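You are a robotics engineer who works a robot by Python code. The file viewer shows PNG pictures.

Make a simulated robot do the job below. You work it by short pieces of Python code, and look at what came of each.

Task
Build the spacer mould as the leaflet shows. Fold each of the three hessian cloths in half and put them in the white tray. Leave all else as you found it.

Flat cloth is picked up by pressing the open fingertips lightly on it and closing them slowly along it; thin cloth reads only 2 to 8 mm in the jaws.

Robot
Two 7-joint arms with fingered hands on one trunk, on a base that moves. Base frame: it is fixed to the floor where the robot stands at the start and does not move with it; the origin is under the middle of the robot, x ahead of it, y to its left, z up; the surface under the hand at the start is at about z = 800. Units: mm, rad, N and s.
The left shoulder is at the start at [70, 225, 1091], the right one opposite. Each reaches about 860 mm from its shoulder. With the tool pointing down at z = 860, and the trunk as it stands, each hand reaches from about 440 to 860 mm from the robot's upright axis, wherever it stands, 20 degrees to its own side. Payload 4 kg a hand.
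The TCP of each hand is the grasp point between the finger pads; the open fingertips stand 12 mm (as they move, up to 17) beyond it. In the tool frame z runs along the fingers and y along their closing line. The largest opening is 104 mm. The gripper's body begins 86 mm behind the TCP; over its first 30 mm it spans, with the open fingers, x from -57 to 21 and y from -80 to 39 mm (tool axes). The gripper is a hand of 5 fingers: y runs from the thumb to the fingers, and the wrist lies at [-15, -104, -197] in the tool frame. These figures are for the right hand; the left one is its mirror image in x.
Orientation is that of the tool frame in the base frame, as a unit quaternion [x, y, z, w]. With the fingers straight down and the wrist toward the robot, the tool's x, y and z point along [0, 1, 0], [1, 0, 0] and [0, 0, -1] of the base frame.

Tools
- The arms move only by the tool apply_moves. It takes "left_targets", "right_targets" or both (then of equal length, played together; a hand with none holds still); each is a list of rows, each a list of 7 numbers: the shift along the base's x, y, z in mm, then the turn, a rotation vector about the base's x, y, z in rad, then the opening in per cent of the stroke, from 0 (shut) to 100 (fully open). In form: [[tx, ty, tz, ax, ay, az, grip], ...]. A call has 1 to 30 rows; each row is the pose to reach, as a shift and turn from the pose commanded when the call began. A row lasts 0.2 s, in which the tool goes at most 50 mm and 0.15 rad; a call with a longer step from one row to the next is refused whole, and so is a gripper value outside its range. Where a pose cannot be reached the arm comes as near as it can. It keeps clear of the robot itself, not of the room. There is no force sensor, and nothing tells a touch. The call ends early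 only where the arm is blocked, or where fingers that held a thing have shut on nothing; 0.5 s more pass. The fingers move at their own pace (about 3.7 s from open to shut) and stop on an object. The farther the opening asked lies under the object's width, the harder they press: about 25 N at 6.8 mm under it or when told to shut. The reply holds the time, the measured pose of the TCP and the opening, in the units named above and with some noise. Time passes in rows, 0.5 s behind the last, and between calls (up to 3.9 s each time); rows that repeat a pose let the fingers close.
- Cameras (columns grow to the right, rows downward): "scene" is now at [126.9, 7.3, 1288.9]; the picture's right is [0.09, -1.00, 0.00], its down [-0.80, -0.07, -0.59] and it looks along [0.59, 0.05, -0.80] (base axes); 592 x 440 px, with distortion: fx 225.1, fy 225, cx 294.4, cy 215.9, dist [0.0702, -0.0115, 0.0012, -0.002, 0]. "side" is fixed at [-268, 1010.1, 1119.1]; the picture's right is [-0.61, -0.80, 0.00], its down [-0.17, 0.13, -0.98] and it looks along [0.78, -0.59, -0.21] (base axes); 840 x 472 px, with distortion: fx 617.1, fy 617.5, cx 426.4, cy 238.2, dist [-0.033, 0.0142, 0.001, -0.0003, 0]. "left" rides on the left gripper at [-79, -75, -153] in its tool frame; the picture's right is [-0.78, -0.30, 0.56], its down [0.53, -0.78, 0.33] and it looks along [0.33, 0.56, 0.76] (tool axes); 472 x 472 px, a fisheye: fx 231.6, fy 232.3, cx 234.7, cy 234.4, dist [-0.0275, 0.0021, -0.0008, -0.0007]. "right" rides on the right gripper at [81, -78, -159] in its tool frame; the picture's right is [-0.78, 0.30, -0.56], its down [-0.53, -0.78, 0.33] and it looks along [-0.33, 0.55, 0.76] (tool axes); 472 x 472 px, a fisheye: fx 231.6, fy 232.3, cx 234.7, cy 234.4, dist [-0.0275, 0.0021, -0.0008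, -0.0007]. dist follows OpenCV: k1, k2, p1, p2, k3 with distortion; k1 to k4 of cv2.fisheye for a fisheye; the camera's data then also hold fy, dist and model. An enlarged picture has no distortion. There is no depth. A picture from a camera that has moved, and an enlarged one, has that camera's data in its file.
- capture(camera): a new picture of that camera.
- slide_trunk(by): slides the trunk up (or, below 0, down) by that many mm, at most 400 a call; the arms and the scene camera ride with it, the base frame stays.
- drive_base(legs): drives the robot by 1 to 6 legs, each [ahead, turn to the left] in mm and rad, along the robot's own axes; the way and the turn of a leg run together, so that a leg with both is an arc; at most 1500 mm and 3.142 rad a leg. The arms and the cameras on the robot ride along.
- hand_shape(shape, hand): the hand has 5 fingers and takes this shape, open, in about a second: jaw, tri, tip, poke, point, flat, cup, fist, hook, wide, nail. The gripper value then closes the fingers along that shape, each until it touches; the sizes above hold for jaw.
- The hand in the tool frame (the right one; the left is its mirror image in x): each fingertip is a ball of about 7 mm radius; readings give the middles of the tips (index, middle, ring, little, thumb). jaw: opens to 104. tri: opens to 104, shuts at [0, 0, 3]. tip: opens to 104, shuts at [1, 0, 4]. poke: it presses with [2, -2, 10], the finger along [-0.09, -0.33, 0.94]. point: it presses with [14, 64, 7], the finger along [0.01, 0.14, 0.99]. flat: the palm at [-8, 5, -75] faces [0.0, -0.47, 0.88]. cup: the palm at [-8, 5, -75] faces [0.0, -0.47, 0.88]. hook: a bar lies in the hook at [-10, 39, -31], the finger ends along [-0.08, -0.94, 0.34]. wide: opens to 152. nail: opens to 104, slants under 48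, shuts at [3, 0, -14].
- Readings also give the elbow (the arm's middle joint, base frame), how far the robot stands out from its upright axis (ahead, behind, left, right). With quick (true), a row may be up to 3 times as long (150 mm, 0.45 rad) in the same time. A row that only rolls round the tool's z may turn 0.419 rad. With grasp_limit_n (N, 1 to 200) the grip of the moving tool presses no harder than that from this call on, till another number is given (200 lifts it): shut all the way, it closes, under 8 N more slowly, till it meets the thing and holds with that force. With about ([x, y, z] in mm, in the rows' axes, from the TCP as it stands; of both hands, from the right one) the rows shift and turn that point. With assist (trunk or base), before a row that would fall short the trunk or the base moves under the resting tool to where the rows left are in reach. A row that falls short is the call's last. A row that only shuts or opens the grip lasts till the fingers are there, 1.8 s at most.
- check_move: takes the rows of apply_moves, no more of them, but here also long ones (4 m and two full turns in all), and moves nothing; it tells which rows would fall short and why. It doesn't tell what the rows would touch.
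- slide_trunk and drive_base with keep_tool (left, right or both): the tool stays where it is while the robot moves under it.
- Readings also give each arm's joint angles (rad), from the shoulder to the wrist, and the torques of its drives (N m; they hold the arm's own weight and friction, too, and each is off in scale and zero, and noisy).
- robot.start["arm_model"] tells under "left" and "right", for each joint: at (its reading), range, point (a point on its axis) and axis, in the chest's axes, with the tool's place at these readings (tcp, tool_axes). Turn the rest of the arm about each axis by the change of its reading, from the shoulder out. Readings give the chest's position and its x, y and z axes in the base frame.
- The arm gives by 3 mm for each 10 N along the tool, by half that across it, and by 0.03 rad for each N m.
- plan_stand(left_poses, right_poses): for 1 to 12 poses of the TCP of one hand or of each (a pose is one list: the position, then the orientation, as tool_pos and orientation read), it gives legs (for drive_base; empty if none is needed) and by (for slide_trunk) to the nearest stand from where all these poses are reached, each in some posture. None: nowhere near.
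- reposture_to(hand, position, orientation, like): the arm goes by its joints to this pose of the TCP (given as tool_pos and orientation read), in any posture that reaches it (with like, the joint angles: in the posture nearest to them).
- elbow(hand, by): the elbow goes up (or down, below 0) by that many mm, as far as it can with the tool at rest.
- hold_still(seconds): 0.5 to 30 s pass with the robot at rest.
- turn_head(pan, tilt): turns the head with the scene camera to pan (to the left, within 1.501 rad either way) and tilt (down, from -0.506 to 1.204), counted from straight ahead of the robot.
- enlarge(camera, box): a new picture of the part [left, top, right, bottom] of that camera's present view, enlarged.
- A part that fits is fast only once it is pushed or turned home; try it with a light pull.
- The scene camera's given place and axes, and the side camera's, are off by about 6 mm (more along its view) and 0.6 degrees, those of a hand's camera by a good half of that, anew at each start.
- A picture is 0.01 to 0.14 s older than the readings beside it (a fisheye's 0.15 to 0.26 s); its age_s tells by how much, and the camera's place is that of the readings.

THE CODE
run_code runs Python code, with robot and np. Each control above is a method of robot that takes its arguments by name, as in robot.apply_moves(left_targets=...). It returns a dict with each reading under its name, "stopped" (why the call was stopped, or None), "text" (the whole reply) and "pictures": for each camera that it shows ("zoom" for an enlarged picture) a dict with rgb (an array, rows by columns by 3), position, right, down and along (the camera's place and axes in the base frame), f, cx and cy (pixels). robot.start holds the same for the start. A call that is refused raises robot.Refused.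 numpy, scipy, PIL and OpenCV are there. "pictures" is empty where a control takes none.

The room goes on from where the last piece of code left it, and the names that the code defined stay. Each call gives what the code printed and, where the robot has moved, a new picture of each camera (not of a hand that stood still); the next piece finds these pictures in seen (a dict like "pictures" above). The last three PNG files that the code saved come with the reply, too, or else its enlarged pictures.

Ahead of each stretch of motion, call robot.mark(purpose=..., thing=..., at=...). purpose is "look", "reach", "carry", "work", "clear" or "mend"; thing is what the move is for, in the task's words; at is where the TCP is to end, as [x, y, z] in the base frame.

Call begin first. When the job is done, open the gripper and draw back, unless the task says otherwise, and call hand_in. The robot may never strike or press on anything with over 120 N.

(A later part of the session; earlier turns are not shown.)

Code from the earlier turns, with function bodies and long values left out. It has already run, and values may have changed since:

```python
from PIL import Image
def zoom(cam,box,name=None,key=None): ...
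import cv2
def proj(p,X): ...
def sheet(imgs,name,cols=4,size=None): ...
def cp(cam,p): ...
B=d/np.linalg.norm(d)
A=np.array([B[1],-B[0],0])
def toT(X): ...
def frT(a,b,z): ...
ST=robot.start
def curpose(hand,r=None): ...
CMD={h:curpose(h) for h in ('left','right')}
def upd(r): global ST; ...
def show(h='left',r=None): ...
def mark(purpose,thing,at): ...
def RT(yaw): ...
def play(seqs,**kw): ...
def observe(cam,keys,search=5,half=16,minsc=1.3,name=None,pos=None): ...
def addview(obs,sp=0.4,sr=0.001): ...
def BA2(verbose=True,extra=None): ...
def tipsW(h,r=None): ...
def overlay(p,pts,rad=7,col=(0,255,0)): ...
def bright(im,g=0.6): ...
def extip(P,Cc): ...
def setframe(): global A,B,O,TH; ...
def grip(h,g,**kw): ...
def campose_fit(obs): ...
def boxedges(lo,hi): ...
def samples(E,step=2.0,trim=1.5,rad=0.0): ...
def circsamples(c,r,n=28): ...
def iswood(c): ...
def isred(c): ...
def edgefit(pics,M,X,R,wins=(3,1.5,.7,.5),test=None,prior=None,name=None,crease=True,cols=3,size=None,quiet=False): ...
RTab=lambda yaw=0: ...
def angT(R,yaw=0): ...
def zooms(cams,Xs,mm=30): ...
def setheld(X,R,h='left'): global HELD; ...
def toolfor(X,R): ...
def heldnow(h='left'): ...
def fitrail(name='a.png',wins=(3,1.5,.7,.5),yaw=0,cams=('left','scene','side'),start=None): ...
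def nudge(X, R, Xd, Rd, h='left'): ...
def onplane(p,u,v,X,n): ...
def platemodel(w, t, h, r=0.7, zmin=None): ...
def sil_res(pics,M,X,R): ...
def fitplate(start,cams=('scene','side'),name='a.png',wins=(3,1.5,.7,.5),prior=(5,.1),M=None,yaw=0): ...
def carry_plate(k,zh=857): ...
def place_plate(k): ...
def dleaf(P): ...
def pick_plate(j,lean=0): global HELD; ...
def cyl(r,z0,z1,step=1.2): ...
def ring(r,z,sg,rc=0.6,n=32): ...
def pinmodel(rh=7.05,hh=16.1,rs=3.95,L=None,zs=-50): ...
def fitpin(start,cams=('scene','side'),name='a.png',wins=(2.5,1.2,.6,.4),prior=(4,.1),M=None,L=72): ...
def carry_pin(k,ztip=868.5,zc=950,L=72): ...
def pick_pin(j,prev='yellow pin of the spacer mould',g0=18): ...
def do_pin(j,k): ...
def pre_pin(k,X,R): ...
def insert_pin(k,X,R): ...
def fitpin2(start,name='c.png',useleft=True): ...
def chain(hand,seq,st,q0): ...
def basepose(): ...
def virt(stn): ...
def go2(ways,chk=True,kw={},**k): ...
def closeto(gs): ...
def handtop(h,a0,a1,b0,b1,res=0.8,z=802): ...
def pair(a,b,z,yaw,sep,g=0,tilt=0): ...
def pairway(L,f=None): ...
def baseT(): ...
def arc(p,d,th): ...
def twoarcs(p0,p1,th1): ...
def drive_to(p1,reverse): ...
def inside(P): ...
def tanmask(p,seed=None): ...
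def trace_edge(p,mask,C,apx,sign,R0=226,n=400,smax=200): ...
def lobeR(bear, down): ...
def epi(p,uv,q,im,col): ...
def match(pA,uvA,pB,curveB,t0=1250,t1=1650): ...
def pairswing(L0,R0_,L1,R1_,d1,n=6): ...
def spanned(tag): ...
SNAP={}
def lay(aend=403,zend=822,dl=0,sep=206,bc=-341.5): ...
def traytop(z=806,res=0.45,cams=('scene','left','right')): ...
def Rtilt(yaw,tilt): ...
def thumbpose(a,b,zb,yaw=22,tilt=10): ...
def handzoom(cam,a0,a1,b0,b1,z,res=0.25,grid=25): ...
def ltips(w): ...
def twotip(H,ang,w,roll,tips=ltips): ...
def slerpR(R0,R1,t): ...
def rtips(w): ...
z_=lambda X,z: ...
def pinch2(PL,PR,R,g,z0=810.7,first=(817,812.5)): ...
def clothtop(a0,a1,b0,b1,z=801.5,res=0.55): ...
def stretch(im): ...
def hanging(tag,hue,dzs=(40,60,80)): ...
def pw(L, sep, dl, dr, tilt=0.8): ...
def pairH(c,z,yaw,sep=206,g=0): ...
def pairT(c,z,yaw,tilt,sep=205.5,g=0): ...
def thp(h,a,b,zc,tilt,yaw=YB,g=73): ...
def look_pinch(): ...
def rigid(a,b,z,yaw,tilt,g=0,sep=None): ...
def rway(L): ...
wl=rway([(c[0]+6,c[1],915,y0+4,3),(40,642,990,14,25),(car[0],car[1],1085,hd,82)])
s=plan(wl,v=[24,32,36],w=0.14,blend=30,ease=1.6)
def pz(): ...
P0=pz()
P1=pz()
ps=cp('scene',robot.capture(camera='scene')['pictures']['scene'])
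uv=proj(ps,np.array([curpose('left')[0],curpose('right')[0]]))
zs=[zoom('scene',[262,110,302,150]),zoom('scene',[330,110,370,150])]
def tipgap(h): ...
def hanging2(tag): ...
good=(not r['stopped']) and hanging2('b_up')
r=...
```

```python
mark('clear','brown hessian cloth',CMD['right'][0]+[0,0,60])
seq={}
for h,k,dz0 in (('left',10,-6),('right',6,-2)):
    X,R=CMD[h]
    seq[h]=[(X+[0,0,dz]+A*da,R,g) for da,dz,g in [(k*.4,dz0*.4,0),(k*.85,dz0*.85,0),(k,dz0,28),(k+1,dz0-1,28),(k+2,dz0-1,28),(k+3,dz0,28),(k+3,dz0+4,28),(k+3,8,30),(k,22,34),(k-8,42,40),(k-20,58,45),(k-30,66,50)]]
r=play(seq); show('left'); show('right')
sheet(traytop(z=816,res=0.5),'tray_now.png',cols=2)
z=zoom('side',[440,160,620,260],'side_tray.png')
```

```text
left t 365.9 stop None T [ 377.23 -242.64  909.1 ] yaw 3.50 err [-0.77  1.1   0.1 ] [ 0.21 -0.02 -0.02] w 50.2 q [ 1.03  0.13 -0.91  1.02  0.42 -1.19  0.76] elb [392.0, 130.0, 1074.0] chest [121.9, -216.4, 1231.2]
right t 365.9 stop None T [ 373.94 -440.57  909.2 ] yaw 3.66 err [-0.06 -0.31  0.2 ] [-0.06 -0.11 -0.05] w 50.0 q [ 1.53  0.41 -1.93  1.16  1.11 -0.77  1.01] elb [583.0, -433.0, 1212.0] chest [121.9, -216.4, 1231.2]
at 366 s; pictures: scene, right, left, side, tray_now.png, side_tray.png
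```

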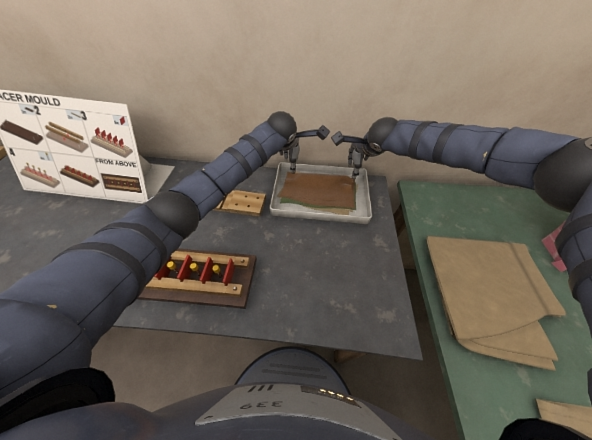

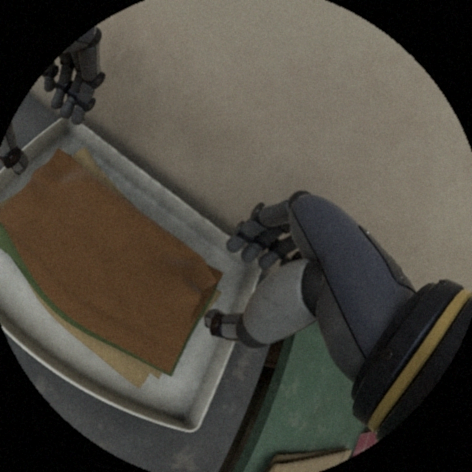

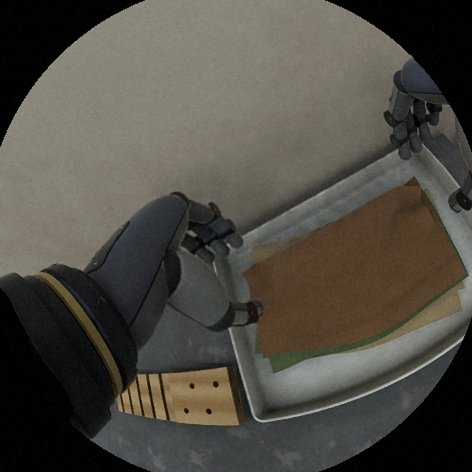

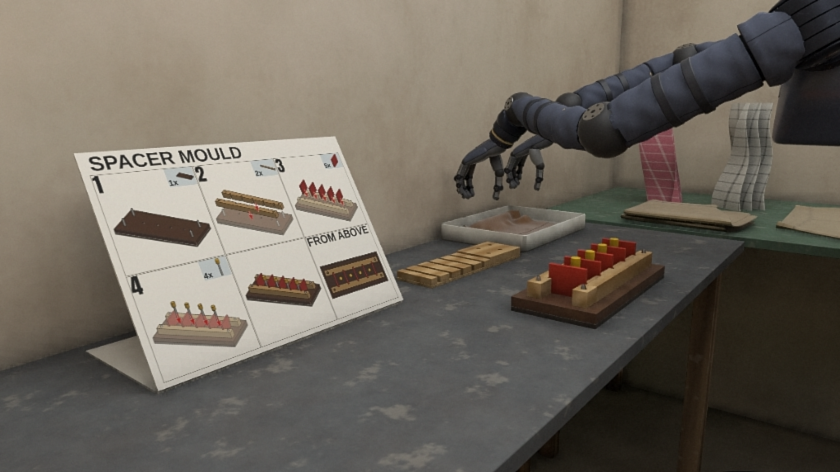

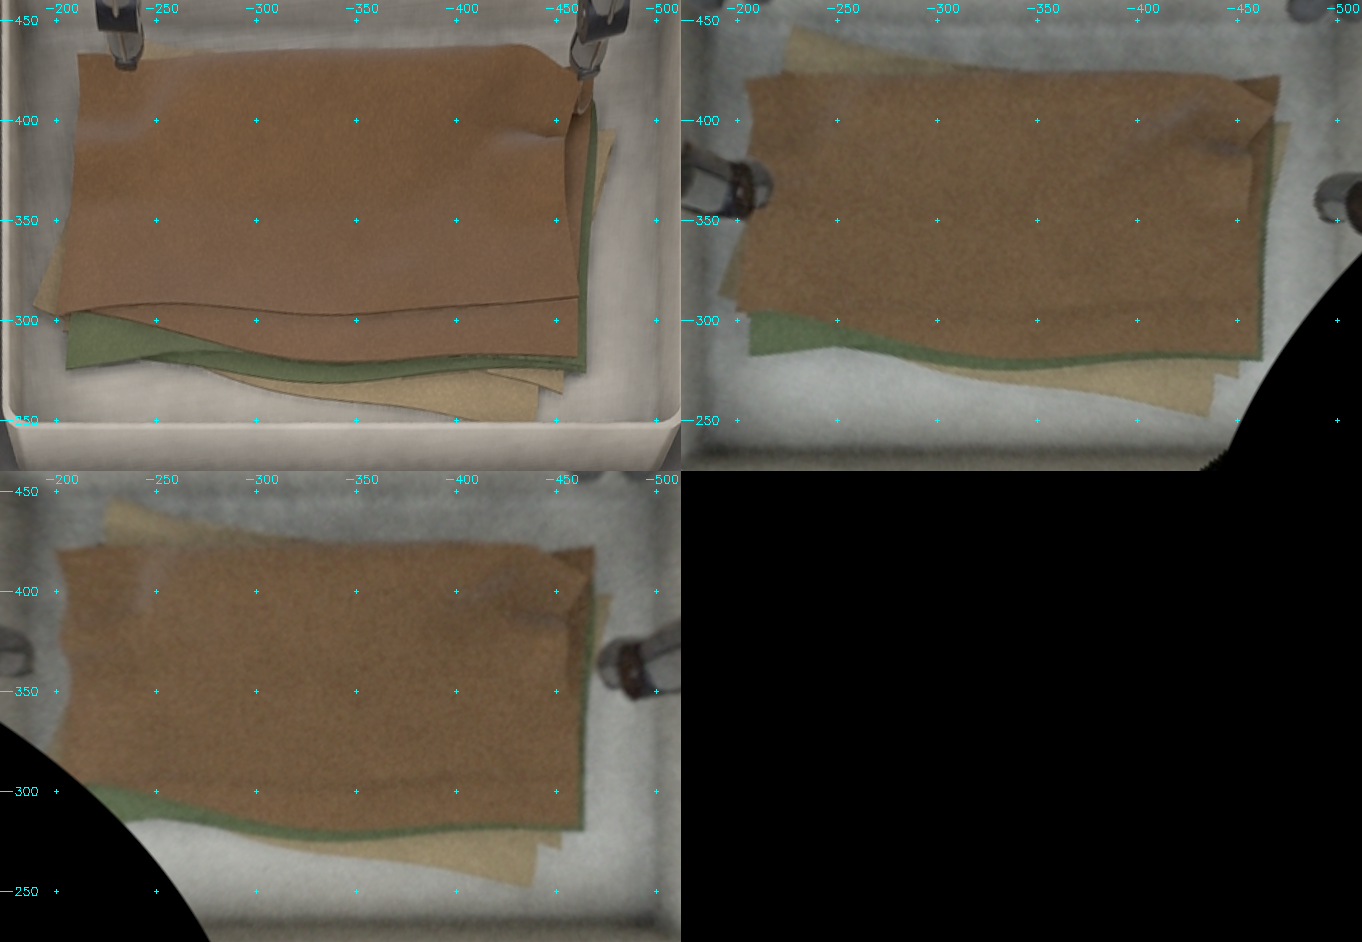

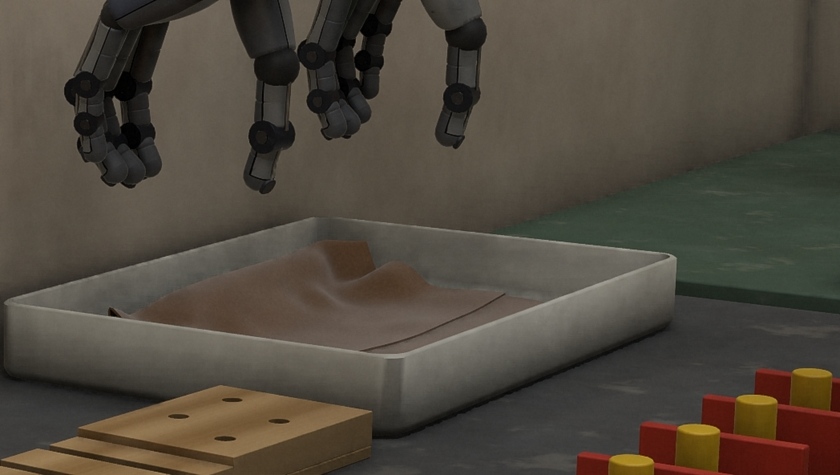

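```python
ims=[handzoom(c,265,445,-500,-380,820,0.25,10) for c in ('scene','left','right')]
sheet([bright(stretch(i),.9) for i in ims],'corner.png',cols=3)
z=zoom('side',[495,200,565,240]); Image.fromarray(bright(stretch(z['rgb']),.8)).save('side_tray.png')
z=zoom('scene',[325,165,370,215]); Image.fromarray(bright(stretch(z['rgb']),.8)).save('scene_z.png')
print([toT(cp(c,robot.capture(camera=c)['pictures'][c])['position']) for c in ('left','right','scene')])
```

```text
[array([ 298.21, -318.49, 1078.34]), array([ 296.96, -366.55, 1060.46]), array([-208.88, -299.61, 1418.68])]
at 366 s; pictures: corner.png, side_tray.png, scene_z.png
```

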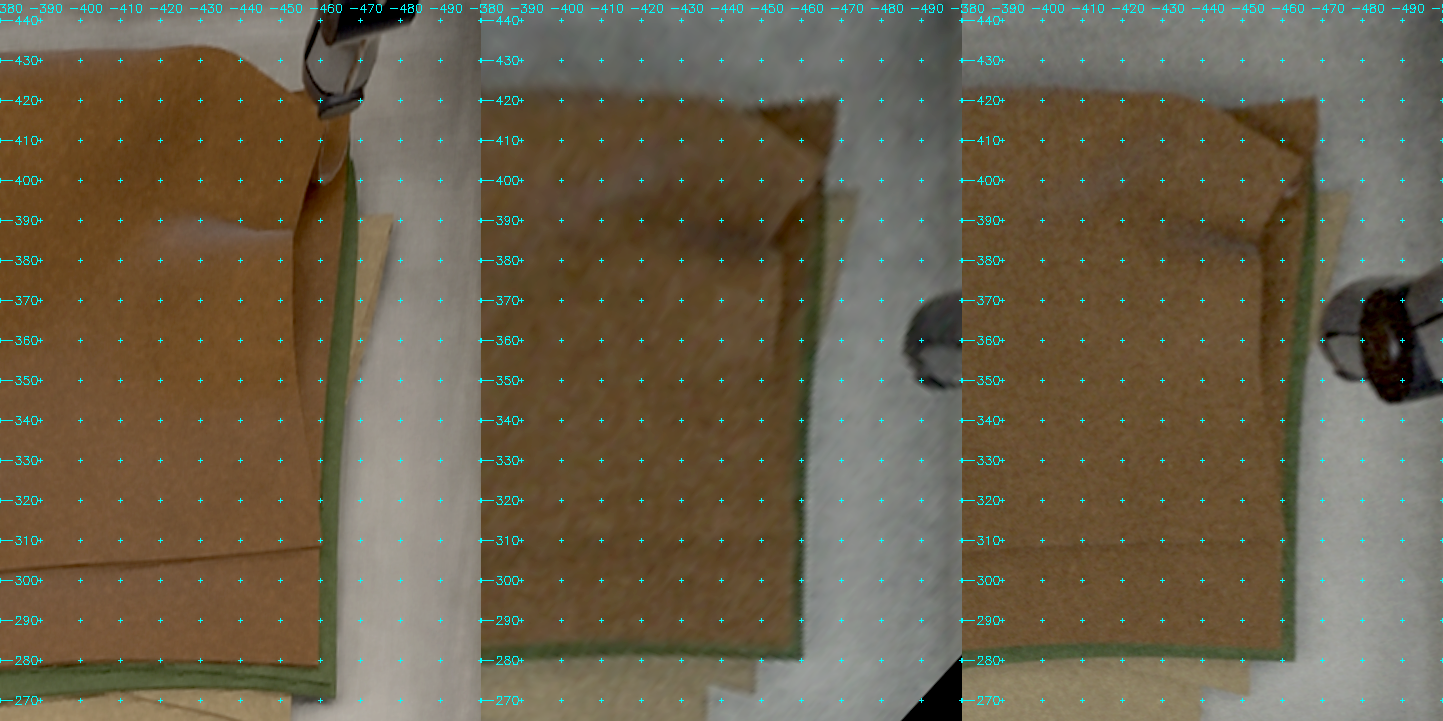

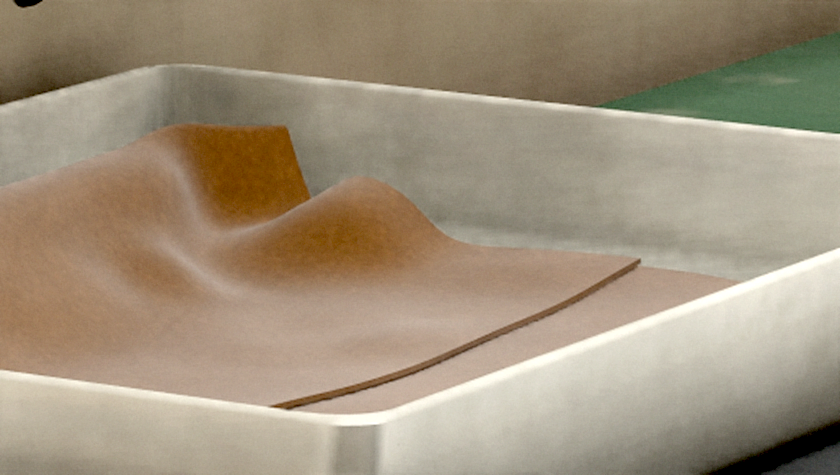

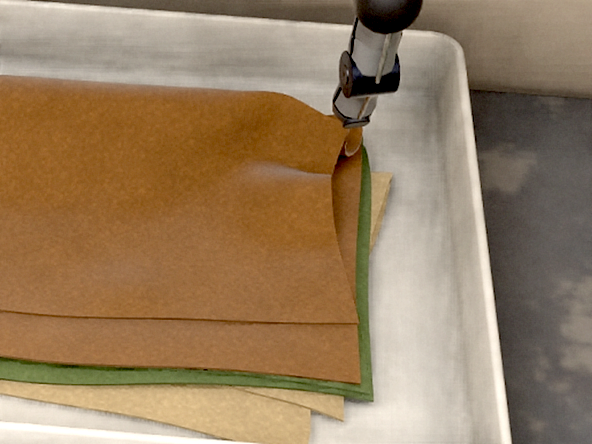

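```python
P=pairH((215,-330),1010,0,sep=330,g=100)
ways={h:[(CMD[h][0]-A*35+[0,0,40]+(B*12 if h=='left' else -B*12),CMD[h][1],66),P[h]] for h in P}
mark('clear','hands clear of the tray',P['right'][0])
r=go2(ways,v=26,blend=40)
sheet(traytop(z=816,res=0.5),'tray_now.png',cols=2)
zs=[zoom('side',[490,220,690,335]),zoom('scene',[90,235,270,325]),zoom('side',[60,120,420,400]),zoom('side',[430,180,600,276])]
sheet([bright(np.asarray(z['rgb']),.8) for z in zs],'final.png',cols=2,size=760)
```

```text
10 rows: every row is in reach
left t 368.3 stop None T [ 214.36 -164.09 1009.6 ] yaw 0.29 err [-0.64  0.91 -0.4 ] [-0.04  0.06  0.29] w 101.8 q [ 0.9   0.56 -0.81  1.97  0.57 -1.7   0.88] elb [301.0, 243.0, 1063.0] chest [122.1, -216.4, 1230.2]
right t 368.3 stop None T [ 215.12 -494.66 1009.9 ] yaw -0.13 err [ 0.12  0.34 -0.1 ] [ 0.12  0.08 -0.12] w 102.9 q [ 1.82  0.87 -1.95  2.01  0.97 -1.1   1.35] elb [536.0, -578.0, 1278.0] chest [122.1, -216.4, 1230.2]
at 368 s; pictures: scene, right, left, side, tray_now.png, final.png
```

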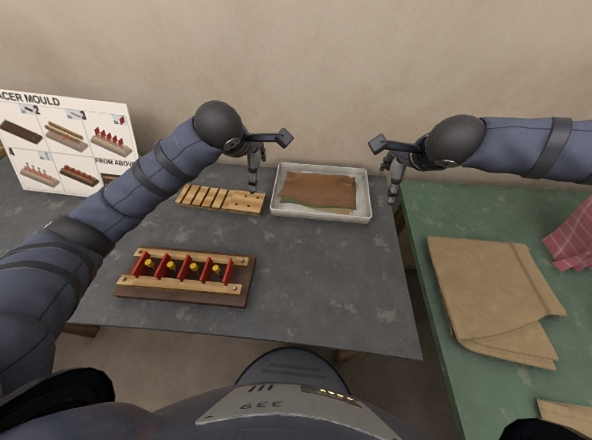

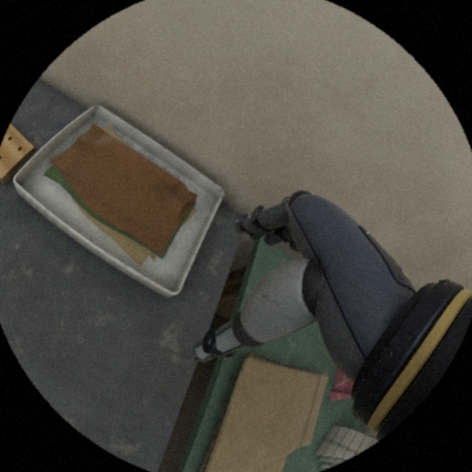

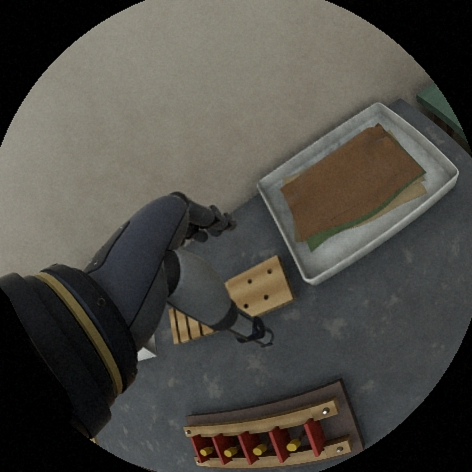

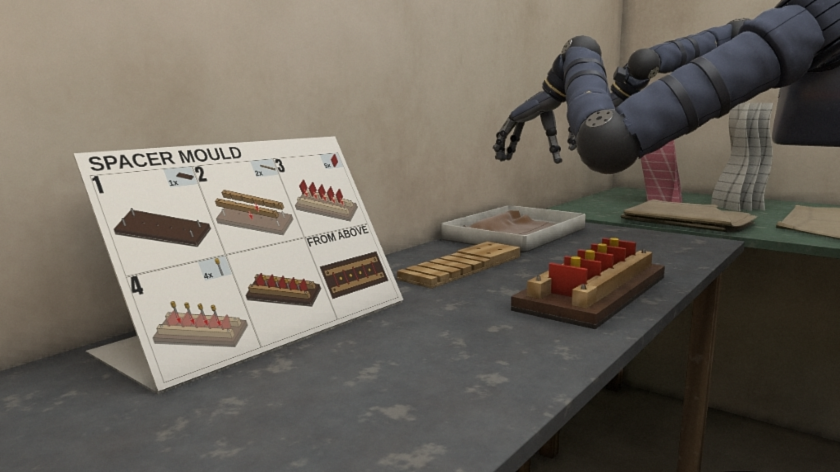

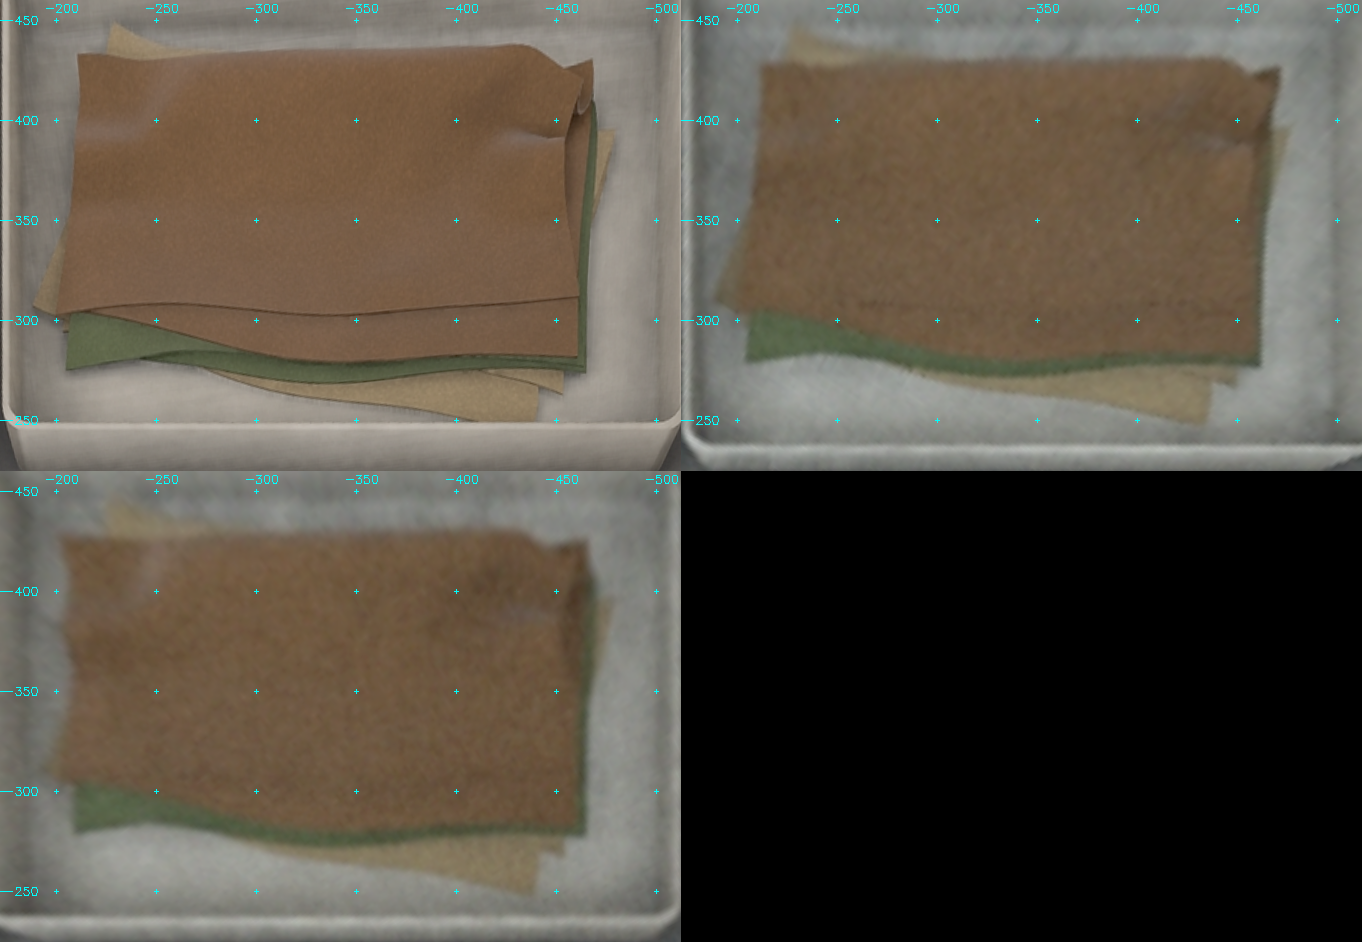

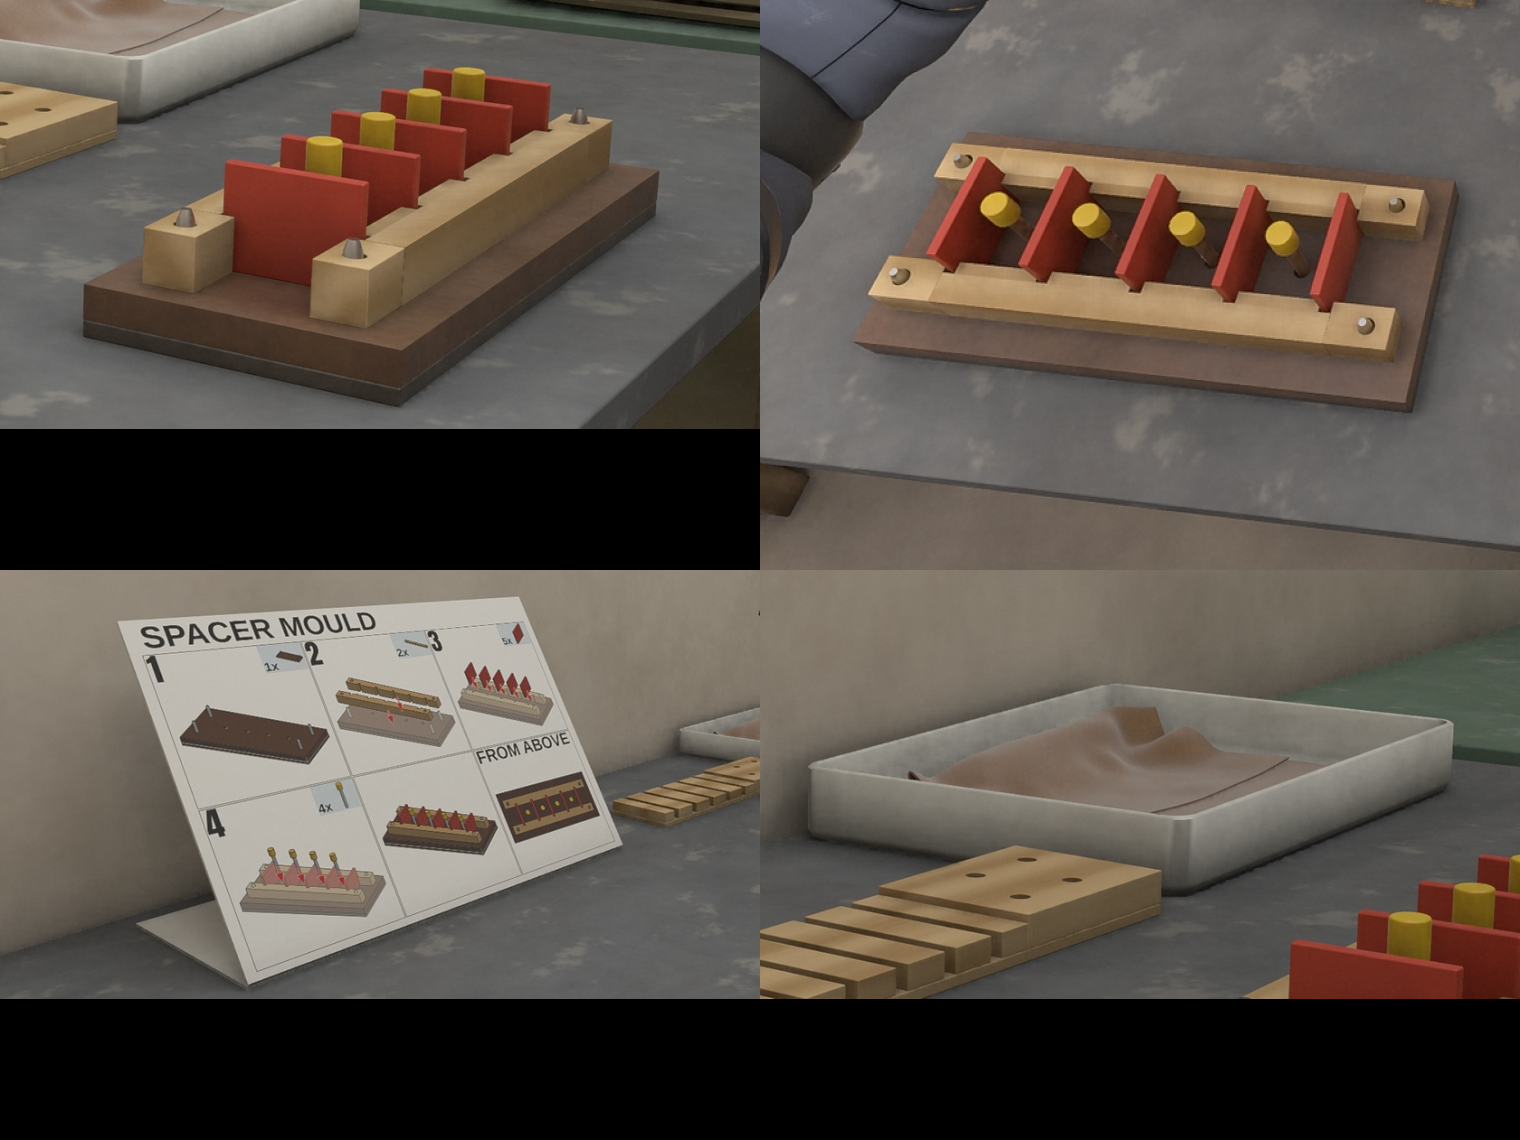

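Request:
hand_in()

```text
Handed in.
```

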